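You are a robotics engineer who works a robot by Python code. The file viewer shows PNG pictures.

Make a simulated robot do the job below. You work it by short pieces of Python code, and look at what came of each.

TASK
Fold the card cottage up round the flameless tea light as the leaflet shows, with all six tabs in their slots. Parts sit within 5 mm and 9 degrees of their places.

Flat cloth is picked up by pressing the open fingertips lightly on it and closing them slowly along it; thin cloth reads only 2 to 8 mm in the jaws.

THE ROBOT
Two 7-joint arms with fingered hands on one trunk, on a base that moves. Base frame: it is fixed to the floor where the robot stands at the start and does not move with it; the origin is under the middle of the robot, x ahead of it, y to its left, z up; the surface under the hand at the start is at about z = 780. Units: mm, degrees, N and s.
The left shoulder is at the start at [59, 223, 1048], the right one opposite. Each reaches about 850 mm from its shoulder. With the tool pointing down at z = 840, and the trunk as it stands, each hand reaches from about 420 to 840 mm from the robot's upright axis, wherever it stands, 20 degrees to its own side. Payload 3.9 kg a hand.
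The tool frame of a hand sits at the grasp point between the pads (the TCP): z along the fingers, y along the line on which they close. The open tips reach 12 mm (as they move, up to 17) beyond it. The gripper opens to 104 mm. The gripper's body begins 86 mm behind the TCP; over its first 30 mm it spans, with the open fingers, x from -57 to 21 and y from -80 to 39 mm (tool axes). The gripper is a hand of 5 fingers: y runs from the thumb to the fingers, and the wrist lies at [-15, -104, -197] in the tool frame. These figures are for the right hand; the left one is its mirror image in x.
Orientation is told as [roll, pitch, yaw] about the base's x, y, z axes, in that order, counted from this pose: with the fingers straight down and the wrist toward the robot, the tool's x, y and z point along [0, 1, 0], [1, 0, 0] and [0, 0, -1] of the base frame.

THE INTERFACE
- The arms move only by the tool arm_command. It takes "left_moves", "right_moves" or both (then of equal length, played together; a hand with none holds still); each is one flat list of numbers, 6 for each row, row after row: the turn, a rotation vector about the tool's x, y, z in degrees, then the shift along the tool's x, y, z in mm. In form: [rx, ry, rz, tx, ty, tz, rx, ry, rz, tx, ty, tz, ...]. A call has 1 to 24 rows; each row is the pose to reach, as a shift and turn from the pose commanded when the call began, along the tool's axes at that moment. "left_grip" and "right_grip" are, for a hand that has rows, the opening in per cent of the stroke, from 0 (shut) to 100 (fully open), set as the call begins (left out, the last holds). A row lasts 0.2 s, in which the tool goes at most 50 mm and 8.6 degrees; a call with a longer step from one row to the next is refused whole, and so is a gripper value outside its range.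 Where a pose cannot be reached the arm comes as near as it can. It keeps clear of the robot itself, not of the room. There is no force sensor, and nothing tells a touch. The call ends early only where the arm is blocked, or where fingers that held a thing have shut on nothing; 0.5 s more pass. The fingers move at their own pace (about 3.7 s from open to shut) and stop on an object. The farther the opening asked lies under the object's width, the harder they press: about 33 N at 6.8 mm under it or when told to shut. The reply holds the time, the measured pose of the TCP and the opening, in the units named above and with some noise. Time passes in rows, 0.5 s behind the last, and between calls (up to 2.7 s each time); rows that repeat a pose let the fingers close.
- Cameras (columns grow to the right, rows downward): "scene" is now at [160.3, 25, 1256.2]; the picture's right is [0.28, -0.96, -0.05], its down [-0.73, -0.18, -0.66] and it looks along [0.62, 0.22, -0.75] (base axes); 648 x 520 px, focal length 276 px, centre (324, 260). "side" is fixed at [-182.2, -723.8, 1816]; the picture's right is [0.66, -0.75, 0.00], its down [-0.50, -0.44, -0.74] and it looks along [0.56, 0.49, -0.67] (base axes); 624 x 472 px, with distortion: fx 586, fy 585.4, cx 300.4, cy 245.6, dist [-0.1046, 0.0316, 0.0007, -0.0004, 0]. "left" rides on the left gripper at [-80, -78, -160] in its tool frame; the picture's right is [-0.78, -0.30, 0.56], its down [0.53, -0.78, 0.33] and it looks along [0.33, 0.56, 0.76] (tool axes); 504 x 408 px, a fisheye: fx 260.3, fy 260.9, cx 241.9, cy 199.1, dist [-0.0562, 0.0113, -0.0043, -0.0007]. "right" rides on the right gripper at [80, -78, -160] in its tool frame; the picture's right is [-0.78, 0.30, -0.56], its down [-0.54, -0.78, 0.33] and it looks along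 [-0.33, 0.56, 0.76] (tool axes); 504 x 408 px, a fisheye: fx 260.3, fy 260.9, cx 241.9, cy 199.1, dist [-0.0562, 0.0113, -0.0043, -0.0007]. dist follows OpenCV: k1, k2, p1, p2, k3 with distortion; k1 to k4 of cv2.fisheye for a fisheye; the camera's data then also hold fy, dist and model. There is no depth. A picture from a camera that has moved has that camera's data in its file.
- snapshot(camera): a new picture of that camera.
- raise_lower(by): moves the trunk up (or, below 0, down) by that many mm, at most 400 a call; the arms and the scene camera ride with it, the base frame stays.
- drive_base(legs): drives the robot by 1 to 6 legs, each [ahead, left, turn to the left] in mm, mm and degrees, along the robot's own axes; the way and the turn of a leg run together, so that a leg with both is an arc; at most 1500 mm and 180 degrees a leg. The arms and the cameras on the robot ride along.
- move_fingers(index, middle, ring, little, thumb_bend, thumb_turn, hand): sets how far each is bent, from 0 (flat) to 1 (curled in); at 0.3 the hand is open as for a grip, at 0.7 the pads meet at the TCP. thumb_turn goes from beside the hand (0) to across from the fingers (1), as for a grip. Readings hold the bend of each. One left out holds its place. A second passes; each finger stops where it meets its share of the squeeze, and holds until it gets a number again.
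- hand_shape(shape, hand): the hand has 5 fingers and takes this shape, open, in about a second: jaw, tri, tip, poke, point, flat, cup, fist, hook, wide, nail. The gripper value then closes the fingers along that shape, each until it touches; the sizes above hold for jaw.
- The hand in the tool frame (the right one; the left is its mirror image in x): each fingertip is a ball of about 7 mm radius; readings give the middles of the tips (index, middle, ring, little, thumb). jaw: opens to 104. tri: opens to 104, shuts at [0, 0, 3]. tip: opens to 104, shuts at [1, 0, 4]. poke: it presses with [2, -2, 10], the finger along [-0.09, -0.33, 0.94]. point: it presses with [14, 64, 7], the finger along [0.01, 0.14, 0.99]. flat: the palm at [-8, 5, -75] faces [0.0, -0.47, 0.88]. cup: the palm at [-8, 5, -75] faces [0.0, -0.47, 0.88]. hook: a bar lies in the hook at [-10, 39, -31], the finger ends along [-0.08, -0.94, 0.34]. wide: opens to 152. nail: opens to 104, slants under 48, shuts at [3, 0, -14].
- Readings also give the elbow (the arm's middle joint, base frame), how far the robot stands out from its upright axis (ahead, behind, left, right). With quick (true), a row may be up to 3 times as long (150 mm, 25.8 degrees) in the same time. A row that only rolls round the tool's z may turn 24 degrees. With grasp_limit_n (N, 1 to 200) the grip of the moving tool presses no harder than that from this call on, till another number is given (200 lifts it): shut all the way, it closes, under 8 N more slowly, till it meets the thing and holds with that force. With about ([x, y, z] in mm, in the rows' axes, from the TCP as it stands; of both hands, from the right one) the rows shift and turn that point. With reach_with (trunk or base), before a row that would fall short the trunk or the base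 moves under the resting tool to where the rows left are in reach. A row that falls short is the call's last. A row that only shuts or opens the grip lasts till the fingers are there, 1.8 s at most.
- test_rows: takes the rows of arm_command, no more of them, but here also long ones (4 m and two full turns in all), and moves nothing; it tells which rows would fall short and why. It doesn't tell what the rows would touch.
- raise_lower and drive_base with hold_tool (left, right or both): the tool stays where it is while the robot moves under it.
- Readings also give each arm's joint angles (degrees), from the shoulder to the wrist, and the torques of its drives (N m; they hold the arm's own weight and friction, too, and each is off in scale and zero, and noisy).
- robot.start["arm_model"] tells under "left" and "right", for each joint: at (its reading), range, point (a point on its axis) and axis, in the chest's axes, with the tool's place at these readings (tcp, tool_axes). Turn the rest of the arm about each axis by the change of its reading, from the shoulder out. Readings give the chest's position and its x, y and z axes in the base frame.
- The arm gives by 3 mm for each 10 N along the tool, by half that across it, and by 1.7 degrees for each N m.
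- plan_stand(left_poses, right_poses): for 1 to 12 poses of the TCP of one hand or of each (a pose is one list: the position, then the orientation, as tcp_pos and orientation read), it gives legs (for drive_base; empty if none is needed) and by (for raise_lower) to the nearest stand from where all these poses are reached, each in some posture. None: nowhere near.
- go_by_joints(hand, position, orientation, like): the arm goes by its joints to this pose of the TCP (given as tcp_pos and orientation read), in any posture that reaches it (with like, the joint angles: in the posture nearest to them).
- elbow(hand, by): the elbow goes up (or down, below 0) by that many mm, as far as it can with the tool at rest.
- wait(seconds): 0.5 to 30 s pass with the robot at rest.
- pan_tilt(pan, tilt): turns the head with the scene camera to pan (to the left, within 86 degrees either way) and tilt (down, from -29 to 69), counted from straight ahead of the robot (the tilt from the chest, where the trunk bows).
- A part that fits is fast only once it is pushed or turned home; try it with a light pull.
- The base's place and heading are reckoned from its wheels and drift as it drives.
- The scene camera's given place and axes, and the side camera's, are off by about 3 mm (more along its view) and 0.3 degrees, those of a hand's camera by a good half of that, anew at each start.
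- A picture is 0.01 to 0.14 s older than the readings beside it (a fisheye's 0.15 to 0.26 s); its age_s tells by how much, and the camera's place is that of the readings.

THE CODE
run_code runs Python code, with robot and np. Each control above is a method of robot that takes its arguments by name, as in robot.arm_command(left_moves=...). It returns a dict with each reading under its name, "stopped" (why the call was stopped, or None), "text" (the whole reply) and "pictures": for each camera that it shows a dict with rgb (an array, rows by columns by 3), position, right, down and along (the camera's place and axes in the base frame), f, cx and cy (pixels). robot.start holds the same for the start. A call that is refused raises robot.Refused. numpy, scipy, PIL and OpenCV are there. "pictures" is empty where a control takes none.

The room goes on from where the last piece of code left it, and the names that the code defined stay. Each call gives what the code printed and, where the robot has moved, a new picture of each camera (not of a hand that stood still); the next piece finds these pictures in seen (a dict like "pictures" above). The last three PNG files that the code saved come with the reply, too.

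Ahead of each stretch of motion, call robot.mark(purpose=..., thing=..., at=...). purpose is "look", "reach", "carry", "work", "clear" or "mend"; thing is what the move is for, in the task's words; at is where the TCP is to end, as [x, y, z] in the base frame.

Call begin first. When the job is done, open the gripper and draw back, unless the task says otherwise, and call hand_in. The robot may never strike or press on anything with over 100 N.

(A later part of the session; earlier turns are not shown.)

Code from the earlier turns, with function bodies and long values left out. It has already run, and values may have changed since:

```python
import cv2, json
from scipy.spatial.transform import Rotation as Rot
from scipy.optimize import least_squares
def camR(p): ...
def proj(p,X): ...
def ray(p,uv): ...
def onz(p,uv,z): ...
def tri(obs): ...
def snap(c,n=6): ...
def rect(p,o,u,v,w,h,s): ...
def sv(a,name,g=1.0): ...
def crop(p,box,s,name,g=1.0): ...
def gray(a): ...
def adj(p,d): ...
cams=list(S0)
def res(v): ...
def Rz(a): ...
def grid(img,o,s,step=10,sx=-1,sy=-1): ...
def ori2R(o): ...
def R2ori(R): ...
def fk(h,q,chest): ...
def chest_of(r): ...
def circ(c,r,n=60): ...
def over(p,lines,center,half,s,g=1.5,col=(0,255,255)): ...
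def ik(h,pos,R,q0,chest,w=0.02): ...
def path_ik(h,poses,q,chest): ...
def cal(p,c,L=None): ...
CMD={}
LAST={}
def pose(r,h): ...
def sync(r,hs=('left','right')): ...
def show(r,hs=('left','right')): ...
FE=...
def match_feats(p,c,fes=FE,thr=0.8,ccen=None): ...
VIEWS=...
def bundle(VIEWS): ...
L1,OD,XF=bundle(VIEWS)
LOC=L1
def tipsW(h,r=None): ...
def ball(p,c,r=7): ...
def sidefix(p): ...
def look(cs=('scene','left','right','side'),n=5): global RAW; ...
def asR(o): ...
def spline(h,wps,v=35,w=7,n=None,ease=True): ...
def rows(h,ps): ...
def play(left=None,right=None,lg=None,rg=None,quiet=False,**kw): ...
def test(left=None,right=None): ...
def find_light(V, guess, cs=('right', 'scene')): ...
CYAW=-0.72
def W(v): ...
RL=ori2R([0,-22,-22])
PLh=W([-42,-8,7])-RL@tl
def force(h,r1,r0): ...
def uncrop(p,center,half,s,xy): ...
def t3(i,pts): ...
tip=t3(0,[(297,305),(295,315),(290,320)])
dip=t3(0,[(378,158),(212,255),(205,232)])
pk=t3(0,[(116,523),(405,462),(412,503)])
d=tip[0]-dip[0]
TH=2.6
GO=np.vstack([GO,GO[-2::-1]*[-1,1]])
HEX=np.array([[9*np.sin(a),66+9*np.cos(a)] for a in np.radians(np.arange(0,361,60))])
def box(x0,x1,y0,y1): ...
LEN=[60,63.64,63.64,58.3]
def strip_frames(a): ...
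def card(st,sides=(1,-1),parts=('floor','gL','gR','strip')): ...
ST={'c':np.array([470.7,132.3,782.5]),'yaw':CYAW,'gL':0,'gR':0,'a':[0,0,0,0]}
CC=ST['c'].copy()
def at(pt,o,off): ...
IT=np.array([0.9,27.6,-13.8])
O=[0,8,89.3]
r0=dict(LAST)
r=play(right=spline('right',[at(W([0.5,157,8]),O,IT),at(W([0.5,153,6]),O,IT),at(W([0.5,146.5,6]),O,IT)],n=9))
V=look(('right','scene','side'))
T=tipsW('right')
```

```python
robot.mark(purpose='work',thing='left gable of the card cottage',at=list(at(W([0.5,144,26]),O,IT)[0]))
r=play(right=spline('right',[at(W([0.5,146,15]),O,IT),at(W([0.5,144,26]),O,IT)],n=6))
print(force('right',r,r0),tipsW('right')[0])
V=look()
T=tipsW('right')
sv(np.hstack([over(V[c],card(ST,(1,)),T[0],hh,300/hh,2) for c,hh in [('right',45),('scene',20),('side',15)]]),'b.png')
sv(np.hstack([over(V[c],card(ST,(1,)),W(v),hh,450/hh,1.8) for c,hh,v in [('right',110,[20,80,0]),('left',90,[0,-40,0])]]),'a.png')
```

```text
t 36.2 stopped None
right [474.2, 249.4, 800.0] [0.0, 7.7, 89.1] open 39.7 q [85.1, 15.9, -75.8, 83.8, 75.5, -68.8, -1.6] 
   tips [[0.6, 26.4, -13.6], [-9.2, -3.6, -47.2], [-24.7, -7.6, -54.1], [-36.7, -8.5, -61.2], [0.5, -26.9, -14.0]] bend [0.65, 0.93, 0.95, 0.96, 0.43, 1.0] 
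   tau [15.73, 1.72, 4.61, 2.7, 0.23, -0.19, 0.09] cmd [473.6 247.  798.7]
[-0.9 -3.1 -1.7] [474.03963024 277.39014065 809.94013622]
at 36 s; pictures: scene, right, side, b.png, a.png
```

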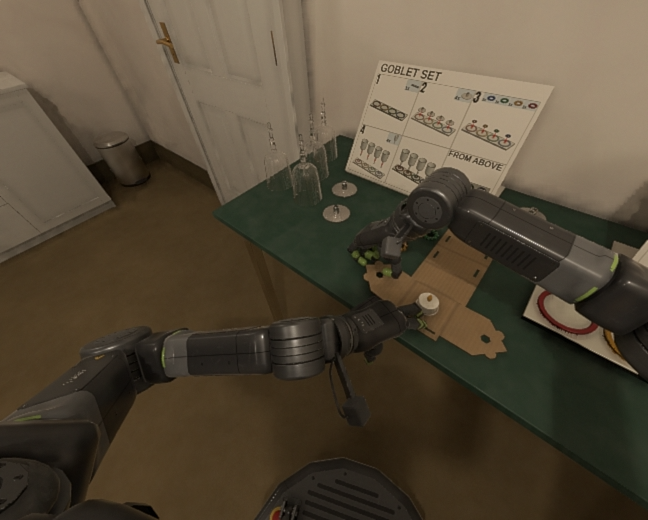

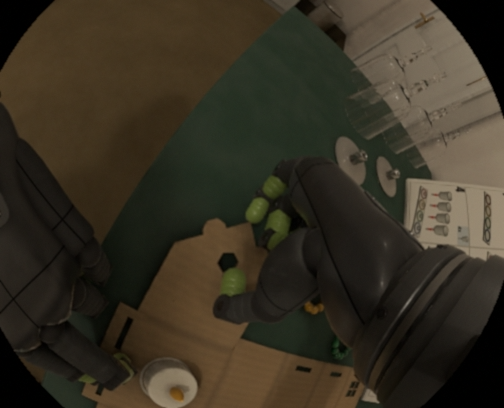

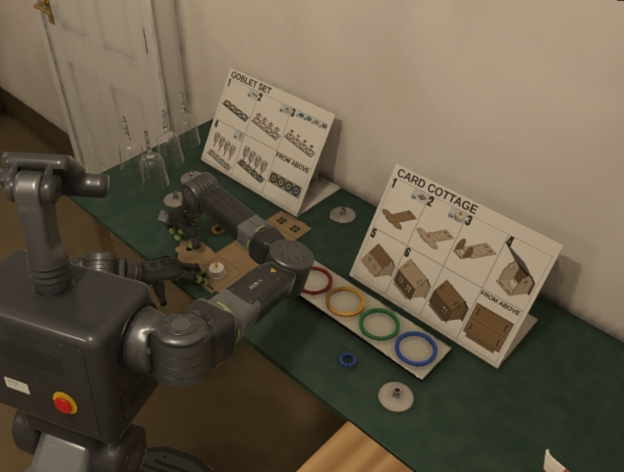

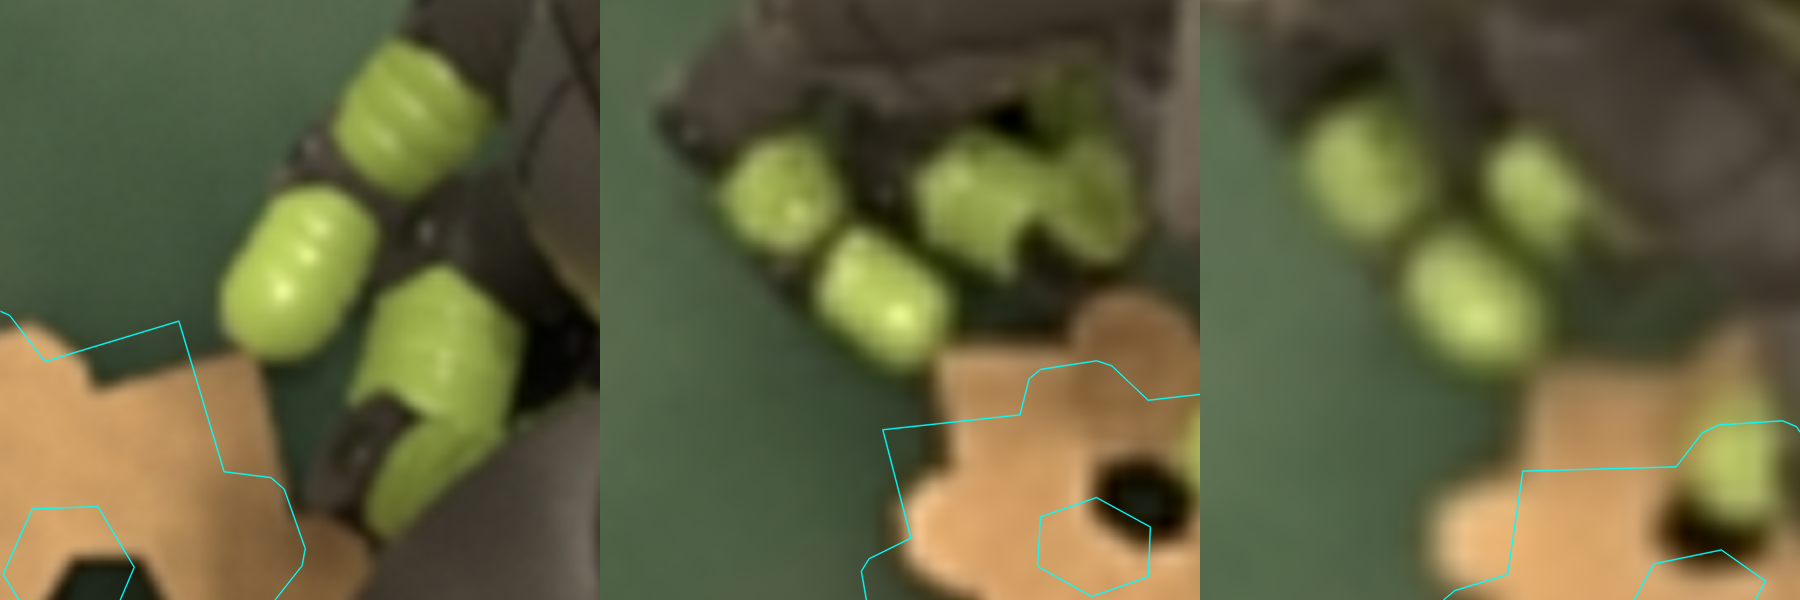

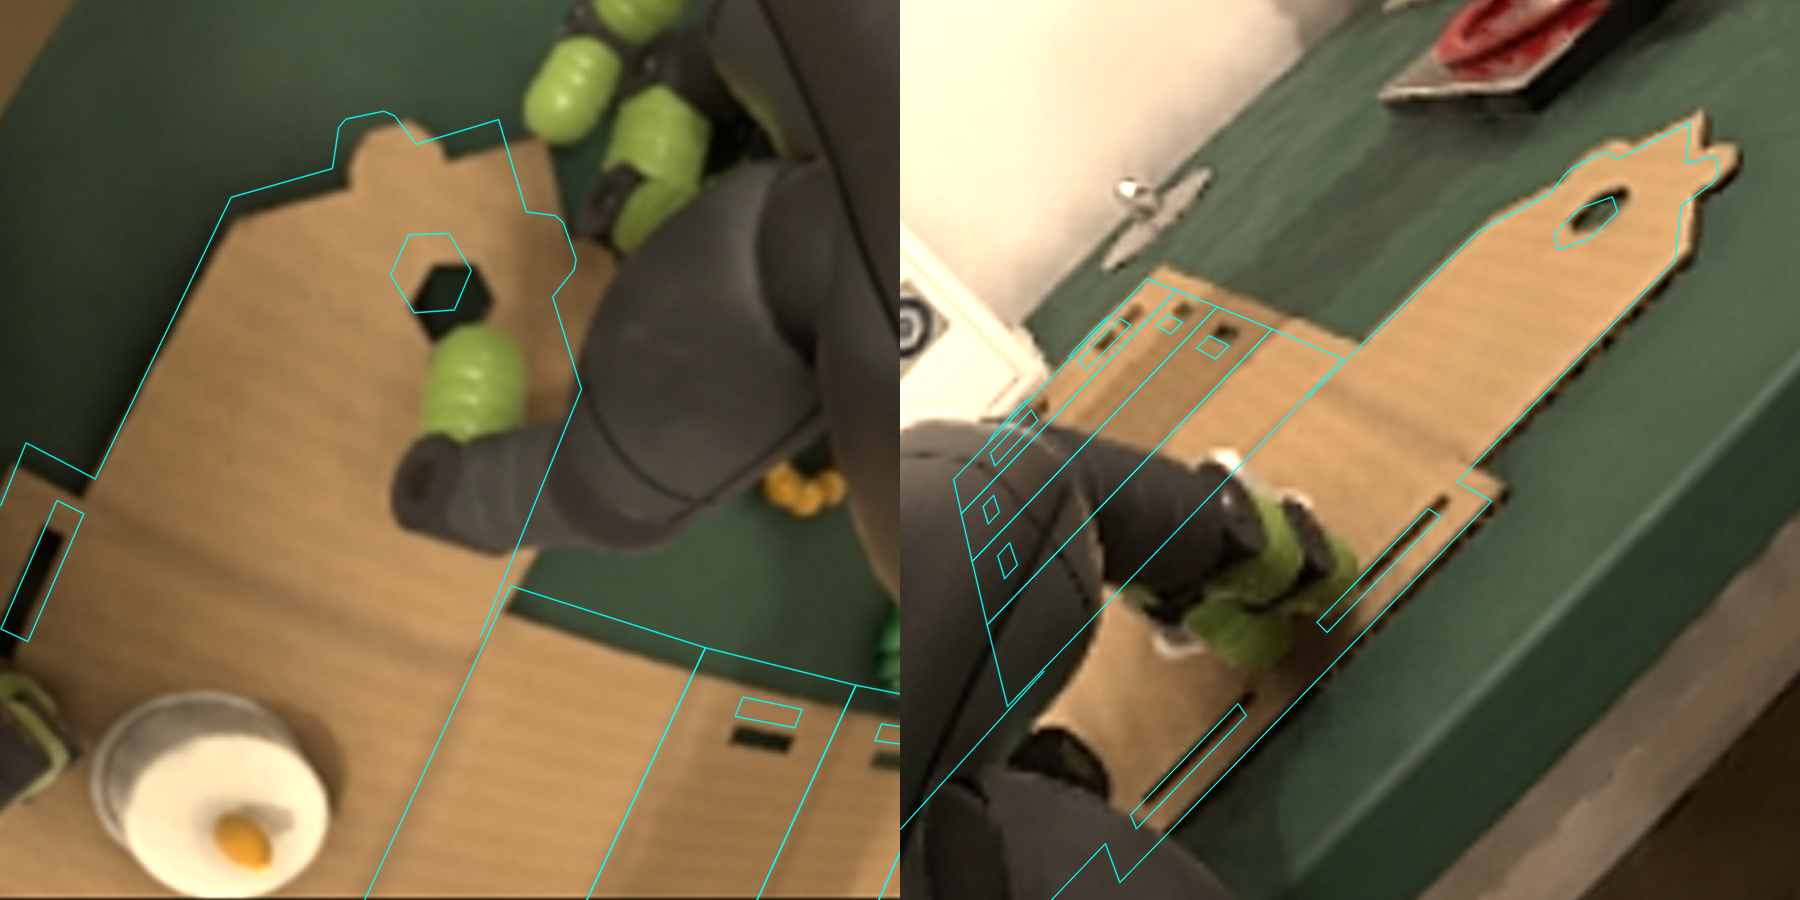

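```python
import copy
from scipy.ndimage import map_coordinates
def panels(st):
    # name, origin, u, v, n, outline polygons (first = outer)
    Y=np.array([0,1.,0]);X=np.array([1.,0,0]); Pn=[]
    Pn.append(('floor',np.array([0,0,-TH/2]),X,Y,np.array([0,0,1.]),[box(-57,45,-45,45)]))
    for nm,sg in(('gL',1),('gR',-1)):
        t=np.radians(st[nm]); Pn.append((nm,np.array([0,45*sg,-TH/2]),X,np.array([0,sg*np.cos(t),np.sin(t)]),np.array([0,-sg*np.sin(t),np.cos(t)]),[np.vstack([GO,GO[:1]]),HEX]))
    for i,(o,d,n) in enumerate(strip_frames(st['a'])): Pn.append(('s%d'%i,o,d,Y,n,[box(0,LEN[i],-58,58)]))
    Rm=Rz(st['yaw'])@Rot.from_euler('xy',st.get('tilt',[0,0]),degrees=True).as_matrix()
    return [(nm,st['c']+Rm@o,Rm@u,Rm@v,Rm@n,Q) for nm,o,u,v,n,Q in Pn]
def samples(st,step=3):
    S=[]
    for pi,(nm,o,u,v,n,Q) in enumerate(panels(st)):
        for qi,q in enumerate(Q):
            sg=np.sign(np.sum(q[:-1,0]*q[1:,1]-q[1:,0]*q[:-1,1]))*(1 if qi==0 else -1)
            for a,b in zip(q,q[1:]):
                l=np.linalg.norm(b-a)
                if l<5: continue
                t=(b-a)/l; m=sg*np.array([t[1],-t[0]])
                for s in np.linspace(2,l-2,max(2,int(l/step))):
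                    x=a+t*s
                    if nm=='floor' and x[0]>-44: continue
                    if nm[0]=='g' and x[1]<3: continue
                    if nm[0]=='s' and abs(m[0])>.5 and not(nm=='s3' and m[0]>0 and not 11<abs(x[1])<37): continue
                    S.append((pi,x[0],x[1],t[0],t[1],m[0],m[1]))
    return np.array(S)
def spos(st,S,side):
    Pn=panels(st); pi=S[:,0].astype(int); o,u,v,n=[np.array([p[k] for p in Pn])[pi] for k in(1,2,3,4)]
    return o+u*S[:,1:2]+v*S[:,2:3]+n*(np.reshape(side,(-1,1))*TH/2), u*S[:,3:4]+v*S[:,4:5], u*S[:,5:6]+v*S[:,6:7], n
def edges(st,p,rng,only=None):
    S=samples(st); Pn=panels(st)
    if only: S=S[[Pn[int(i)][0] in only for i in S[:,0]]]
    X,t,m,n=spos(st,S,0); vd=p['position']-X
    face=np.sign((vd*n).sum(1)); sidevis=(vd*m).sum(1)>0
    Xf=spos(st,S,face)[0]; ok=np.ones(len(S),bool)
    for pi,(nm,o,u,v,nn,Q) in enumerate(Pn):
        d=p['position']-Xf; lam=((o-Xf)@nn)/(d@nn+1e-9); Hh=Xf+lam[:,None]*d; a=(Hh-o)@u;b=(Hh-o)@v
        for k in np.where((lam>0)&(lam<1)&(S[:,0]!=pi))[0]:
            if cv2.pointPolygonTest(Q[0].astype(np.float32),(float(a[k]),float(b[k])),True)>-3: ok[k]=False
    uv=proj(p,Xf); tt=proj(p,Xf+t)-uv; tt/=np.linalg.norm(tt,axis=1)[:,None]; nr=np.c_[tt[:,1],-tt[:,0]]
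    nr*=np.sign(((proj(p,Xf+m)-uv)*nr).sum(1))[:,None]
    off=((proj(p,spos(st,S,-face)[0])-uv)*nr).sum(1)*sidevis
    ss=np.arange(-rng-2,rng+2.01,.25); im=p['rgb']; h,w=im.shape[:2]; out=[]
    for k in np.where(ok)[0]:
        q=uv[k]+(ss[:,None]+off[k]/2)*nr[k]
        if q.min()<1 or q[:,0].max()>w-2 or q[:,1].max()>h-2: continue
        c=np.stack([map_coordinates(im[...,j],[q[:,1],q[:,0]],order=1) for j in range(3)],1)
        g=np.zeros(len(ss)); g[3:-3]=np.abs(c[6:,0]-c[:-6,0]); g[:8]=0;g[-8:]=0; i=g.argmax()
        if g[i]<9 or i<=8 or i>=len(ss)-9: continue
        ci=c[i-7];co=c[i+7]
        brown=lambda x: x[0]>1.2*x[1] and x[0]>1.5*x[2]
        if not brown(ci) or not(brown(co) or (co[1]>1.08*co[0] and co[1]<1.7*co[2]) or co[2]>75): continue
        wv=g[i-2:i+3]; s0=(ss[i-2:i+3]*wv).sum()/wv.sum()+off[k]/2
        sd=face[k]; wt=1
        if sidevis[k]:
            if m[k][2]>0.5: sd=-face[k]
            else: sd=face[k]*0.3; wt=0.5
        out.append((k,sd,*(uv[k]+s0*nr[k]),*nr[k],wt))
    out=np.array(out).reshape(-1,7); return S[out[:,0].astype(int)],out
def setp(st,keys,v):
    s=copy.deepcopy(st); s['a']=list(s['a']); s['tilt']=list(s.get('tilt',[0,0]))
    for k,x in zip(keys,v):
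        if k in'xyz': s['c']['xyz'.index(k)]+=x
        elif k[0]=='a': s['a'][int(k[1])]+=x
        elif k[0]=='t': s['tilt'][int(k[1])]+=x
        else: s[k]+=x
    return s
def fit(st,V,keys,cs=None,rngs=(6,4,2.5,2),only=None,sig=1.0):
    cs=cs or list(V); D={c:np.zeros(6) for c in cs}
    for rng in rngs:
        E={c:edges(st,adj(V[c],D[c]),rng if c in('left','right') else min(rng,4),only) for c in cs}
        def res(v):
            s=setp(st,keys,v); r=[v[:len(keys)]*0.05]
            for ci,c in enumerate(cs):
                d=v[len(keys)+6*ci:][:6]; r.append(d/np.array([1,1,1,.1,.1,.1])/sig); S,o=E[c]
                if len(S): r.append(((proj(adj(V[c],d),spos(s,S,o[:,1])[0])-o[:,2:4])*o[:,4:6]).sum(1)*o[:,6]/0.6)
            return np.concatenate(r)
        so=least_squares(res,np.concatenate([np.zeros(len(keys))]+[D[c] for c in cs]),loss='soft_l1',f_scale=1.0)
        st=setp(st,keys,so.x); D={c:so.x[len(keys)+6*ci:][:6] for ci,c in enumerate(cs)}
    sd=np.sqrt(np.diag(np.linalg.pinv(so.jac.T@so.jac)))[:len(keys)]
    print({k:np.round(v,1).tolist() for k,v in st.items()},'sd',dict(zip(keys,sd.round(1).tolist())),{c:(len(E[c][0]),D[c][:3].round(1).tolist()) for c in cs},'med',np.median(np.abs(so.fun)).round(2))
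    return st,{c:adj(V[c],D[c]) for c in cs}
def view(V,st,ctr=(0,0,40),mm=110,name='a.png',cs=None,px=700,sides=(1,-1),g=1.8,lines=True):
    ims=[]
    for c in cs or list(V):
        p=V[c]; X=st['c']+Rz(st['yaw'])@np.array(ctr,float); hh=int(np.abs(proj(p,ball(p,X,mm))-proj(p,X)).max())
        ims.append(cv2.resize(over(p,card(st,sides) if lines else [],X,hh,px/2/hh,g),(px,px)))
    if len(ims)==4: sv(np.vstack([np.hstack(ims[:2]),np.hstack(ims[2:])]),name)
    else: sv(np.hstack(ims),name)
st=copy.deepcopy(ST); st['c'][1]-=4.5; st['yaw']-=1; st['gL']=12
ST,VF=fit(st,V,['x','y','z','yaw','gL']); view(VF,ST,(20,30,0),140,sides=(1,))
```

```text
{'c': [468.8, 127.5, 785.2], 'yaw': -1.6, 'gL': 11.0, 'gR': 0, 'a': [0, 0, 0, 0], 'tilt': [0, 0]} sd {'x': 1.0, 'y': 0.8, 'z': 1.0, 'yaw': 0.1, 'gL': 0.6} {'scene': (107, [0.2, -0.0, -0.4]), 'left': (68, [-2.1, -0.6, 1.3]), 'right': (41, [0.4, 0.4, -0.3]), 'side': (86, [0.3, 0.2, -0.2])} med 0.23
at 36 s; pictures: a.png
```

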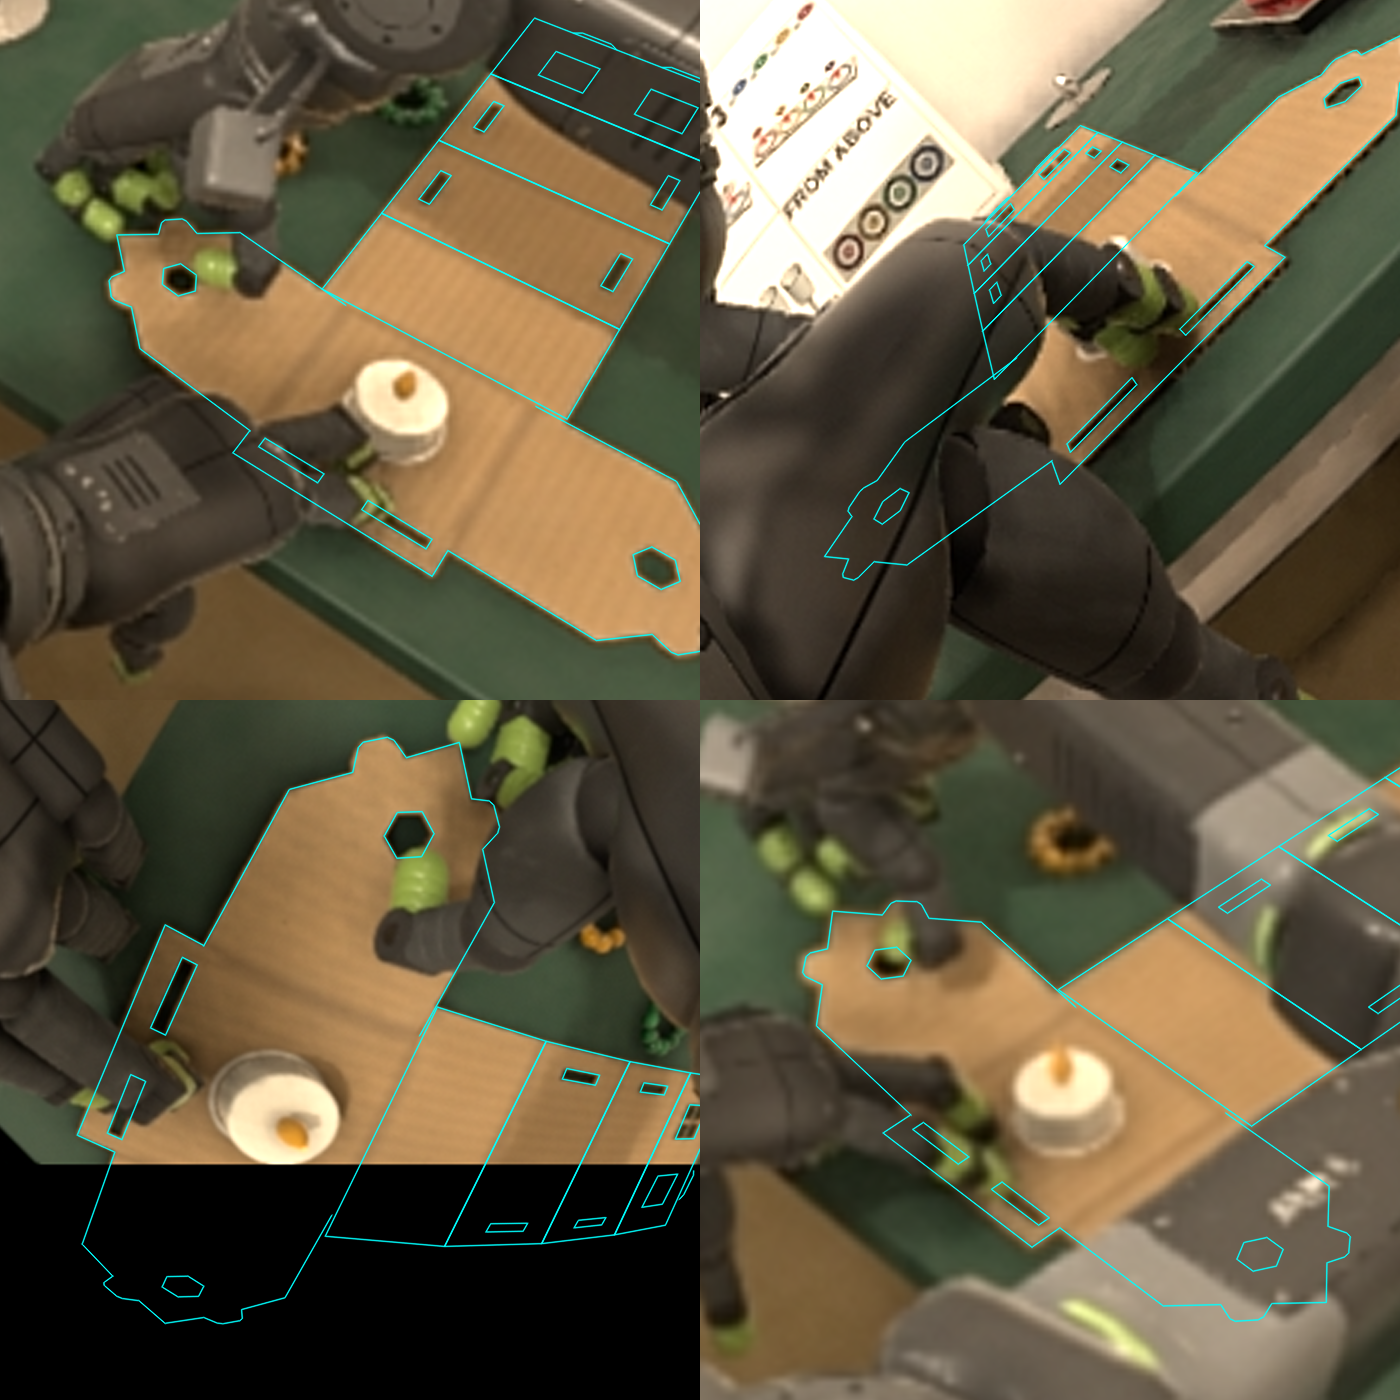

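```python
def bundle2(VIEWS,z0=782.3):
    ns=list(FE)
    def res(v):
        r=[]
        for ci,c in enumerate(cams):
            d=v[ci*6:ci*6+6]; s=1 if c in('scene','side') else .6
            r+=list(d[:3]/(np.array([2,2,3.5])*s))+list(d[3:]/(.25*s))
        od=v[24:27]; r+=list(od/[4,4,.6])
        for vi,(c,p,ep,ob) in enumerate(VIEWS):
            q=cal(p,c,v[cams.index(c)*6:][:6]); nz=v[27+3*len(ns)+6*vi:][:6]; q=adj(q,nz); r+=list(nz/[.8,.8,.8,.08,.08,.08]/(.05 if c=='side' else 1))
            if not ob: continue
            X=np.array([v[27+3*ns.index(n):][:3] for n in ob])
            if ep==0: X=X@Rz(od[2]).T+[od[0],od[1],0]
            r+=list(((proj(q,X)-np.array(list(ob.values())))/0.2).ravel())
        Z=v[27:27+3*len(ns)].reshape(-1,3)[:,2]; r+=list((Z-z0)/0.6)
        return np.array(r)
    v0=np.concatenate([LOC[c] for c in cams]+[OD]+[XF[n] for n in ns]+[np.zeros(6*len(VIEWS))])
    s=least_squares(res,v0,loss='soft_l1')
    for ci,c in enumerate(cams): print(c,s.x[ci*6:ci*6+6].round(2))
    X={n:s.x[27+3*i:][:3] for i,n in enumerate(ns)}; print(s.x[24:27],{n:X[n].round(1).tolist() for n in ns})
    print(s.x[27+3*len(ns):].reshape(-1,6).round(1))
    return {c:s.x[ci*6:ci*6+6] for ci,c in enumerate(cams)},s.x[24:27],X
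LOC,OD,XF=bundle2(VIEWS)
V=look(); ST,VF=fit(ST,V,['x','y','z','yaw','gL'],rngs=(4,3,2))
def useST():
    global CC,CYAW
    CC=np.array([ST['c'][0],ST['c'][1],782.4]); CYAW=ST['yaw']
def Cf(X): return (np.array(X)-CC)@Rz(CYAW)
useST()
print('tip in card',Cf(tipsW('right')[0]).round(1),'cmd',Cf(CMD['right'][0]+CMD['right'][1]@IT).round(1),'left tips',Cf(tipsW('left')[:2]).round(1))
```

```text
scene [-1.33  2.16 -1.57 -0.05 -0.11  0.37]
left [ 1.31  0.17  3.72 -0.14  0.07 -0.05]
right [ 0.89 -1.41 -3.08  0.07 -0.01  0.07]
side [ 0.65 -0.24  0.2   0.13  0.15  0.  ]
[ 0.01357891 -0.01638621 -0.37915672] {'ring': [472.2, 131.2, 782.2], 'slotL': [427.7, 156.1, 782.1], 'slotR': [427.1, 107.9, 782.3], 'holeL': [473.6, 242.4, 782.0], 'holeR': [470.9, 20.2, 782.5], 's1L': [609.2, 174.6, 782.4], 's1R': [608.1, 84.5, 782.3], 's2L': [672.9, 173.9, 782.3], 's2R': [671.9, 83.9, 782.3], 'wL': [730.6, 153.7, 782.4], 'wR': [730.0, 102.8, 782.3]}
[[-0.5  0.1  0.1  0.   0.  -0. ]
 [-0.1 -0.2 -0.5 -0.   0.  -0. ]
 [ 0.5  0.1  0.   0.  -0.   0. ]
 [ 0.  -0.   0.   0.  -0.  -0. ]
 [ 0.2  0.  -0.2  0.   0.   0. ]
 [ 0.2 -0.1  0.  -0.   0.   0. ]
 [ 0.  -1.   0.6 -0.   0.  -0. ]
 [ 0.2  0.2  0.7  0.   0.   0. ]
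 [-1.  -0.2 -0.4 -0.   0.  -0. ]
 [ 0.   0.7 -0.2  0.1 -0.  -0. ]
 [ 0.1  0.2 -0.   0.   0.   0. ]]
{'c': [470.6, 126.9, 783.6], 'yaw': -1.5, 'gL': 11.0, 'gR': 0, 'a': [0, 0, 0, 0], 'tilt': [0, 0]} sd {'x': 0.9, 'y': 0.7, 'z': 0.9, 'yaw': 0.1, 'gL': 0.6} {'scene': (107, [0.3, 0.3, -0.5]), 'left': (70, [-1.3, -0.3, 0.6]), 'right': (34, [0.1, -0.4, 0.1]), 'side': (83, [0.4, 0.3, -0.1])} med 0.25
tip in card [ -0.6 150.5  27.5] cmd [ -1.6 149.4  26.1] left tips [[-45.5 -12.9   8.3]
 [-39.5   2.8   6.5]]
at 36 s; pictures: none, as the robot has not moved
```

```python
def gpose(sg,ang,rad,pitch,off,x=-1.0):
    t=np.radians(ang); return at(W([x,sg*(45+rad*np.cos(t)),-1.3+rad*np.sin(t)]),[0,pitch,90+CYAW],off)
wp=[gpose(1,a+3.7,107.9-0.5*(a-11)/49,8-(a-11)*0.5,IT,-1.6) for a in (18,25,32,39,46,53,60)]
robot.mark(purpose='work',thing='left gable of the card cottage',at=list(wp[-1][0]))
r=play(right=spline('right',wp,n=14))
V=look(); st=copy.deepcopy(ST); st['gL']=60
ST,VF=fit(st,V,['x','y','z','yaw','gL']); view(VF,ST,(0,50,50),100,sides=(1,))
print('tip in card',Cf(tipsW('right')[0]).round(1))
```

```text
t 40.2 stopped None
right [471.6, 196.6, 856.7] [0.0, -16.1, 88.4] open 40.1 q [76.8, 36.6, -66.0, 106.7, 76.3, -51.1, -1.9] 
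   tips [[2.0, 26.0, -13.7], [-9.2, -3.6, -47.2], [-24.7, -7.6, -54.1], [-36.7, -8.5, -61.2], [0.5, -26.9, -14.0]] bend [0.65, 0.93, 0.95, 0.96, 0.43, 1.0] 
   tau [14.1, 1.48, 5.26, 2.64, 0.05, 0.95, 0.09] cmd [471.8 196.9 856.3]
{'c': [470.4, 126.7, 783.1], 'yaw': -2.2, 'gL': 52.1, 'gR': 0, 'a': [0, 0, 0, 0], 'tilt': [0, 0]} sd {'x': 1.2, 'y': 0.8, 'z': 1.1, 'yaw': 0.2, 'gL': 1.2} {'scene': (74, [0.9, 0.4, -0.9]), 'left': (81, [-3.4, -0.1, 0.1]), 'right': (29, [-0.1, -0.8, 1.0]), 'side': (83, [0.4, 0.4, -0.1])} med 0.23
tip in card [-2.9 90.9 94.7]
at 40 s; pictures: scene, right, side, a.png
```

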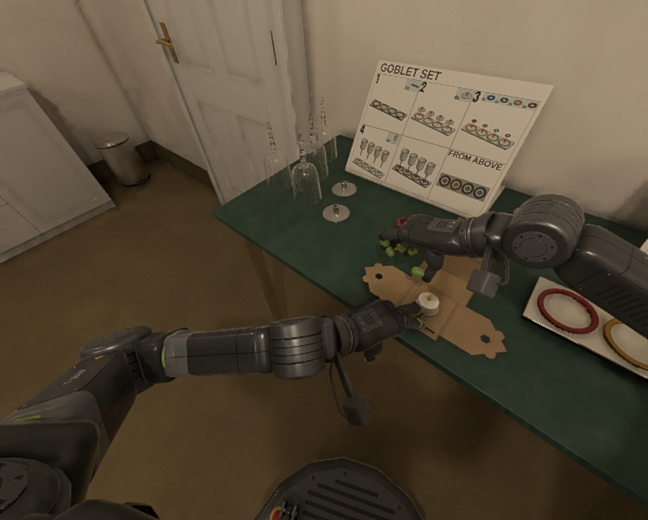

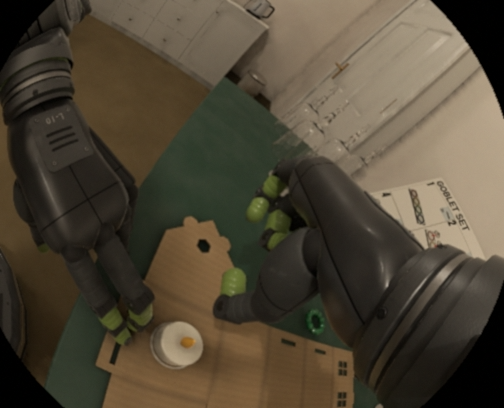

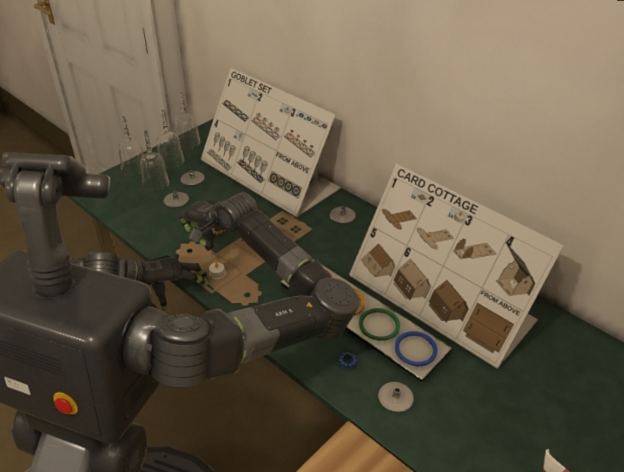

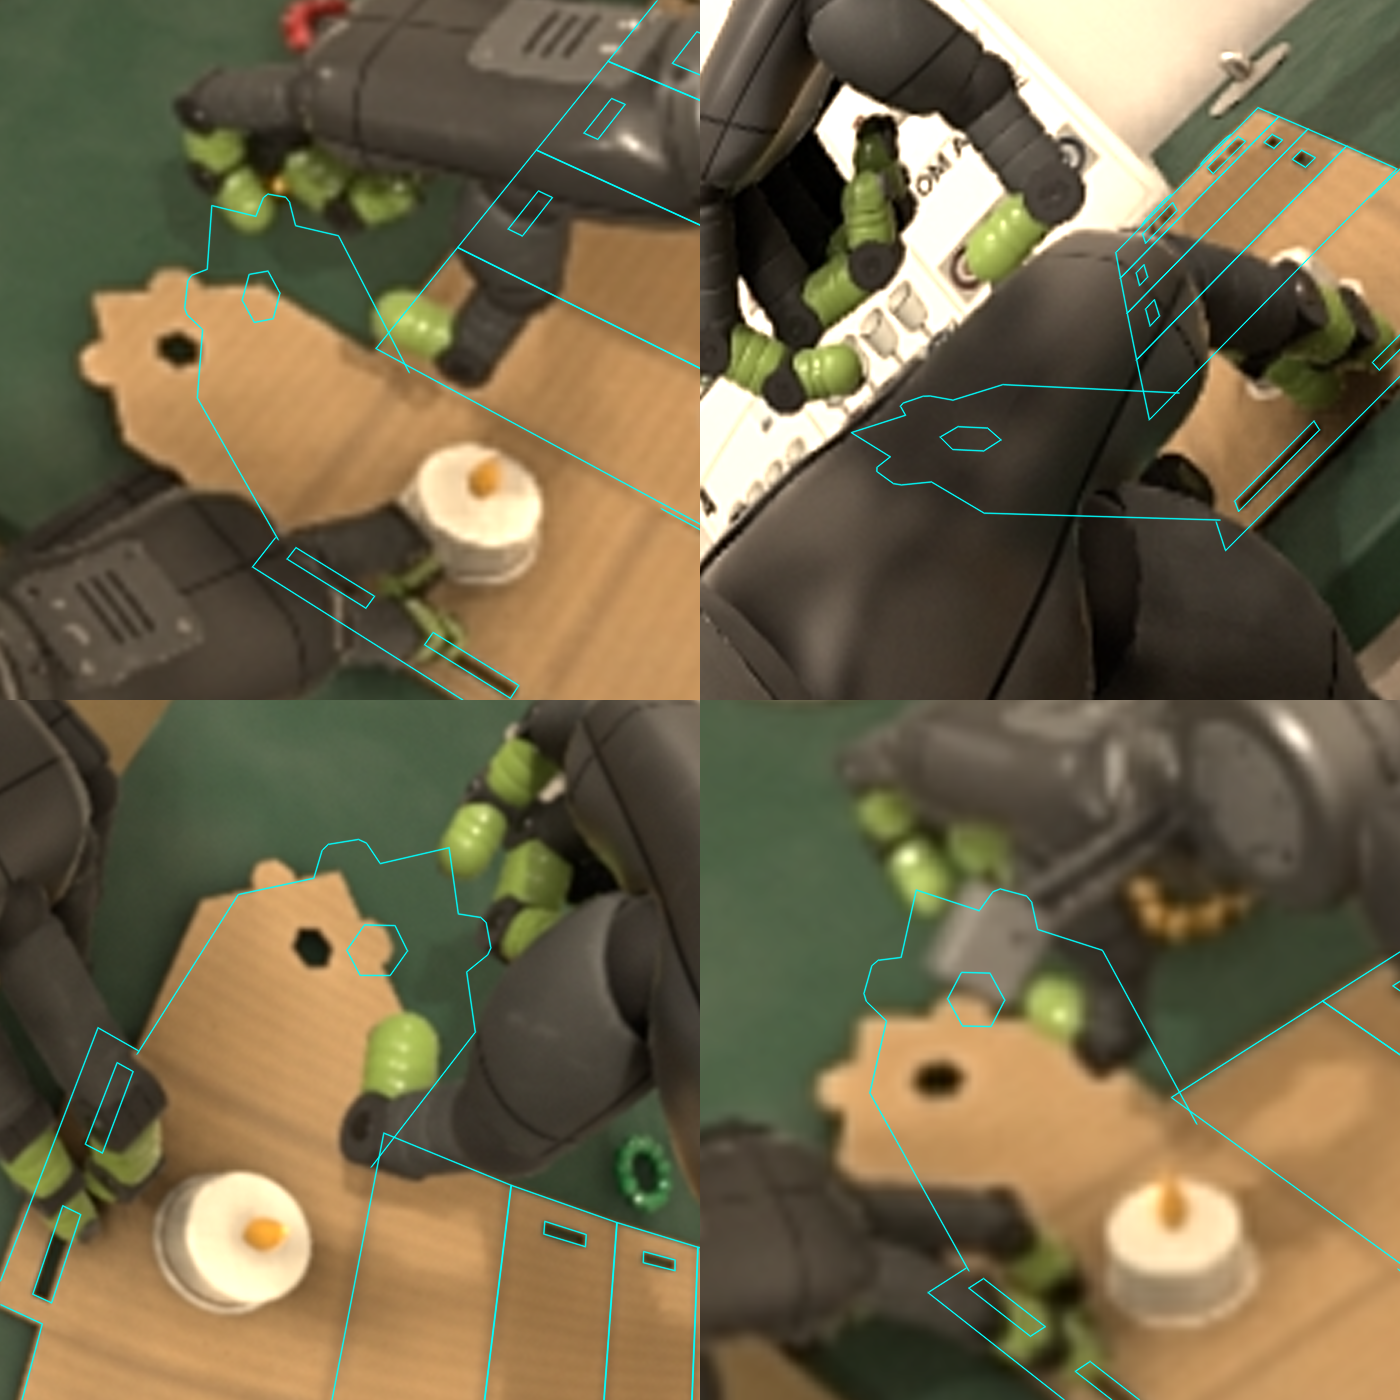

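```python
st=copy.deepcopy(ST); st['gL']=14
ST,VF=fit(st,V,['x','y','z','yaw','gL']); view(VF,ST,(0,50,20),110,sides=(1,)); useST()
crop(V['left'],(90,100,230,240),8,'b.png',1.6)
```

```text
{'c': [470.2, 126.5, 783.3], 'yaw': -2.1, 'gL': 4.2, 'gR': 0, 'a': [0, 0, 0, 0], 'tilt': [0, 0]} sd {'x': 1.0, 'y': 0.8, 'z': 1.0, 'yaw': 0.1, 'gL': 0.4} {'scene': (109, [0.7, 0.3, -0.6]), 'left': (81, [-4.4, -0.1, 0.7]), 'right': (60, [0.1, -0.5, 0.1]), 'side': (114, [0.3, 0.3, -0.2])} med 0.13
at 40 s; pictures: a.png, b.png
```

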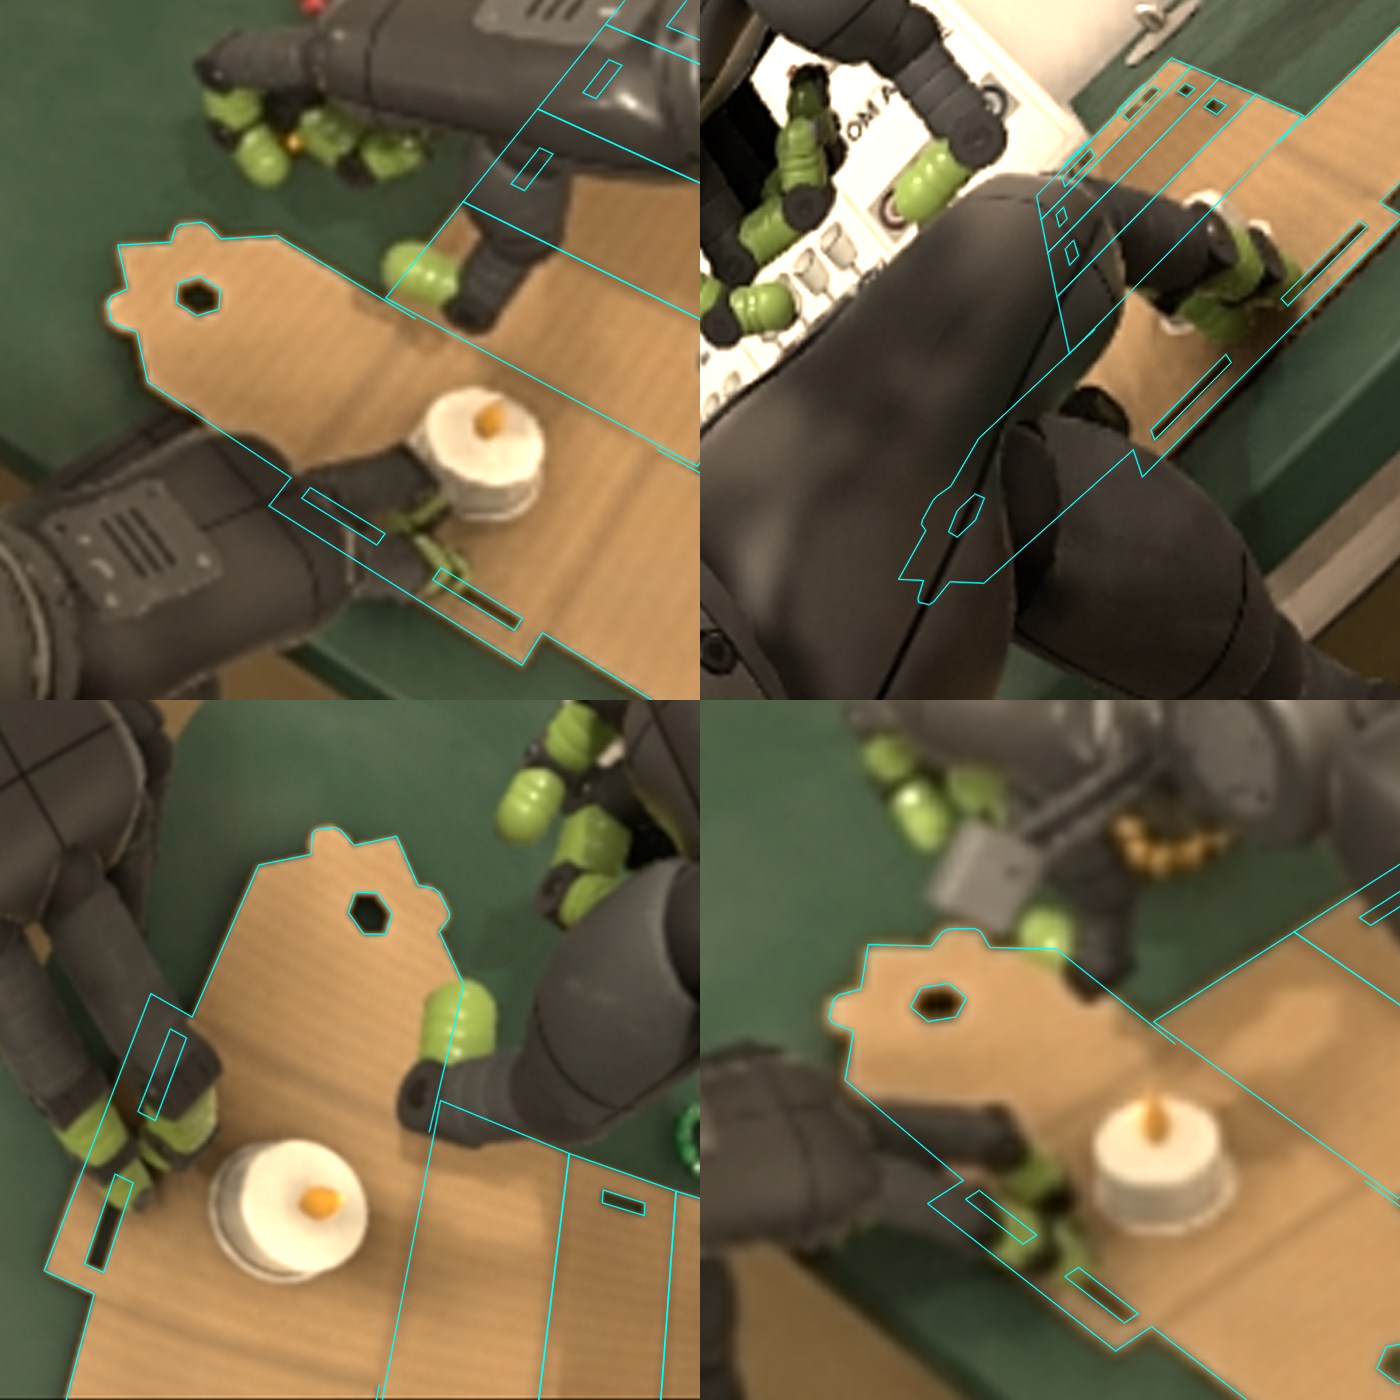

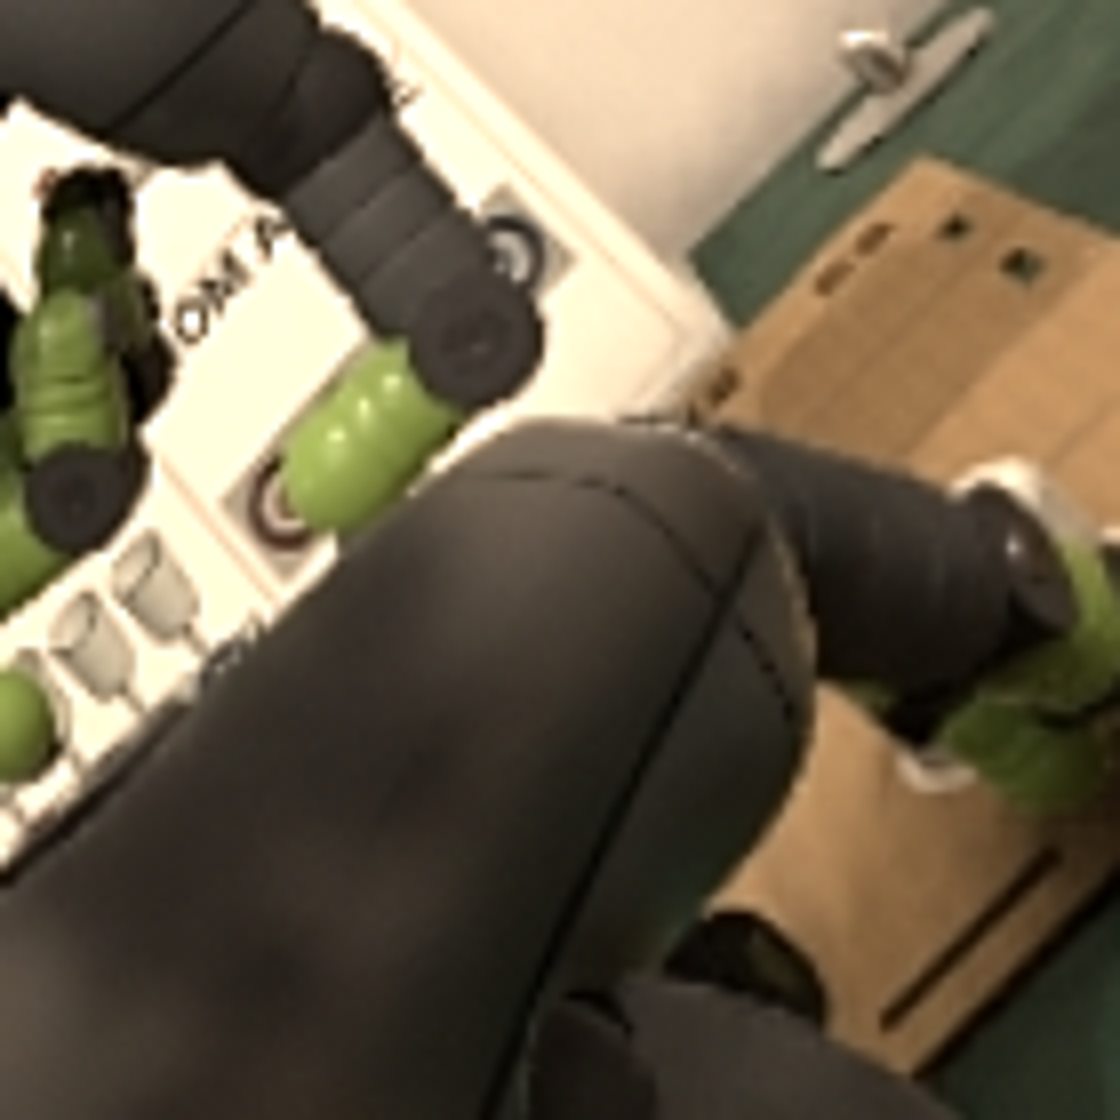

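```python
def gp(sg,th,rad,tan,pitch,off,x):
    t=np.radians(th); return at(W([x,sg*(45+rad*np.cos(t)-tan*np.sin(t)),-1.3+rad*np.sin(t)+tan*np.cos(t)]),[0,pitch,90+CYAW],off)
IT=np.array([1.3,27.0,-13.7]); O=[0,10,90+CYAW]
wp=[at(W([12,140,60]),[0,2,90+CYAW],IT),at(W([16.5,151,14]),O,IT),at(W([16.5,147,6]),O,IT),at(W([16,139,5.8]),O,IT)]
robot.mark(purpose='mend',thing='left gable of the card cottage',at=list(wp[-1][0]))
r0=dict(LAST)
r=play(spline('left',[(PLh+[0,0,-10],RL)],n=4),spline('right',wp,n=12))
print(force('left',r,r0),Cf(tipsW('right')[0]).round(1))
V=look(); ST,VF=fit(ST,V,['x','y','z','yaw','gL'],rngs=(4,3,2)); view(VF,ST,(15,135,8),35,sides=(1,),lines=False,cs=['right','scene','side'],px=600)
```

```text
t 43.8 stopped None
left [376.1, 145.4, 768.5] [0.3, -23.3, -22.3] open 103.9 q [44.9, 37.3, -65.0, 133.1, 13.8, -57.7, 40.2] 
   tips [[-9.3, 59.3, 2.5], [9.5, 59.7, 4.2], [25.1, -6.7, -54.7], [36.2, -8.3, -61.9], [0.4, -59.9, 2.2]] bend [0.29, 0.3, 0.95, 0.96, 0.3, 0.97] 
   tau [5.02, 4.22, 1.84, 1.9, 0.32, -0.94, -0.08] cmd [376.8 145.3 762.8]
right [491.6, 236.3, 779.7] [0.2, 9.8, 88.1] open 40.4 q [84.7, 16.3, -77.6, 80.2, 76.5, -68.1, -4.1] 
   tips [[2.0, 26.9, -13.8], [-9.2, -3.6, -47.2], [-24.7, -7.6, -54.1], [-36.7, -8.5, -61.2], [0.5, -26.9, -14.0]] bend [0.64, 0.93, 0.95, 0.96, 0.43, 1.0] 
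   tau [16.44, 0.82, 4.83, 2.28, 0.09, 0.19, 0.04] cmd [491.6 235.8 779.4]
[-1.8  1.1 -4.8] [ 15.3 139.4   6.3]
{'c': [471.0, 127.0, 783.7], 'yaw': -2.1, 'gL': 3.3, 'gR': 0, 'a': [0, 0, 0, 0], 'tilt': [0, 0]} sd {'x': 0.8, 'y': 0.8, 'z': 0.9, 'yaw': 0.1, 'gL': 0.5} {'scene': (122, [0.3, 0.3, -0.7]), 'left': (86, [-1.5, -0.2, 0.8]), 'right': (21, [0.2, -0.6, 0.2]), 'side': (80, [0.3, 0.4, -0.2])} med 0.29
at 44 s; pictures: scene, right, side, a.png
```

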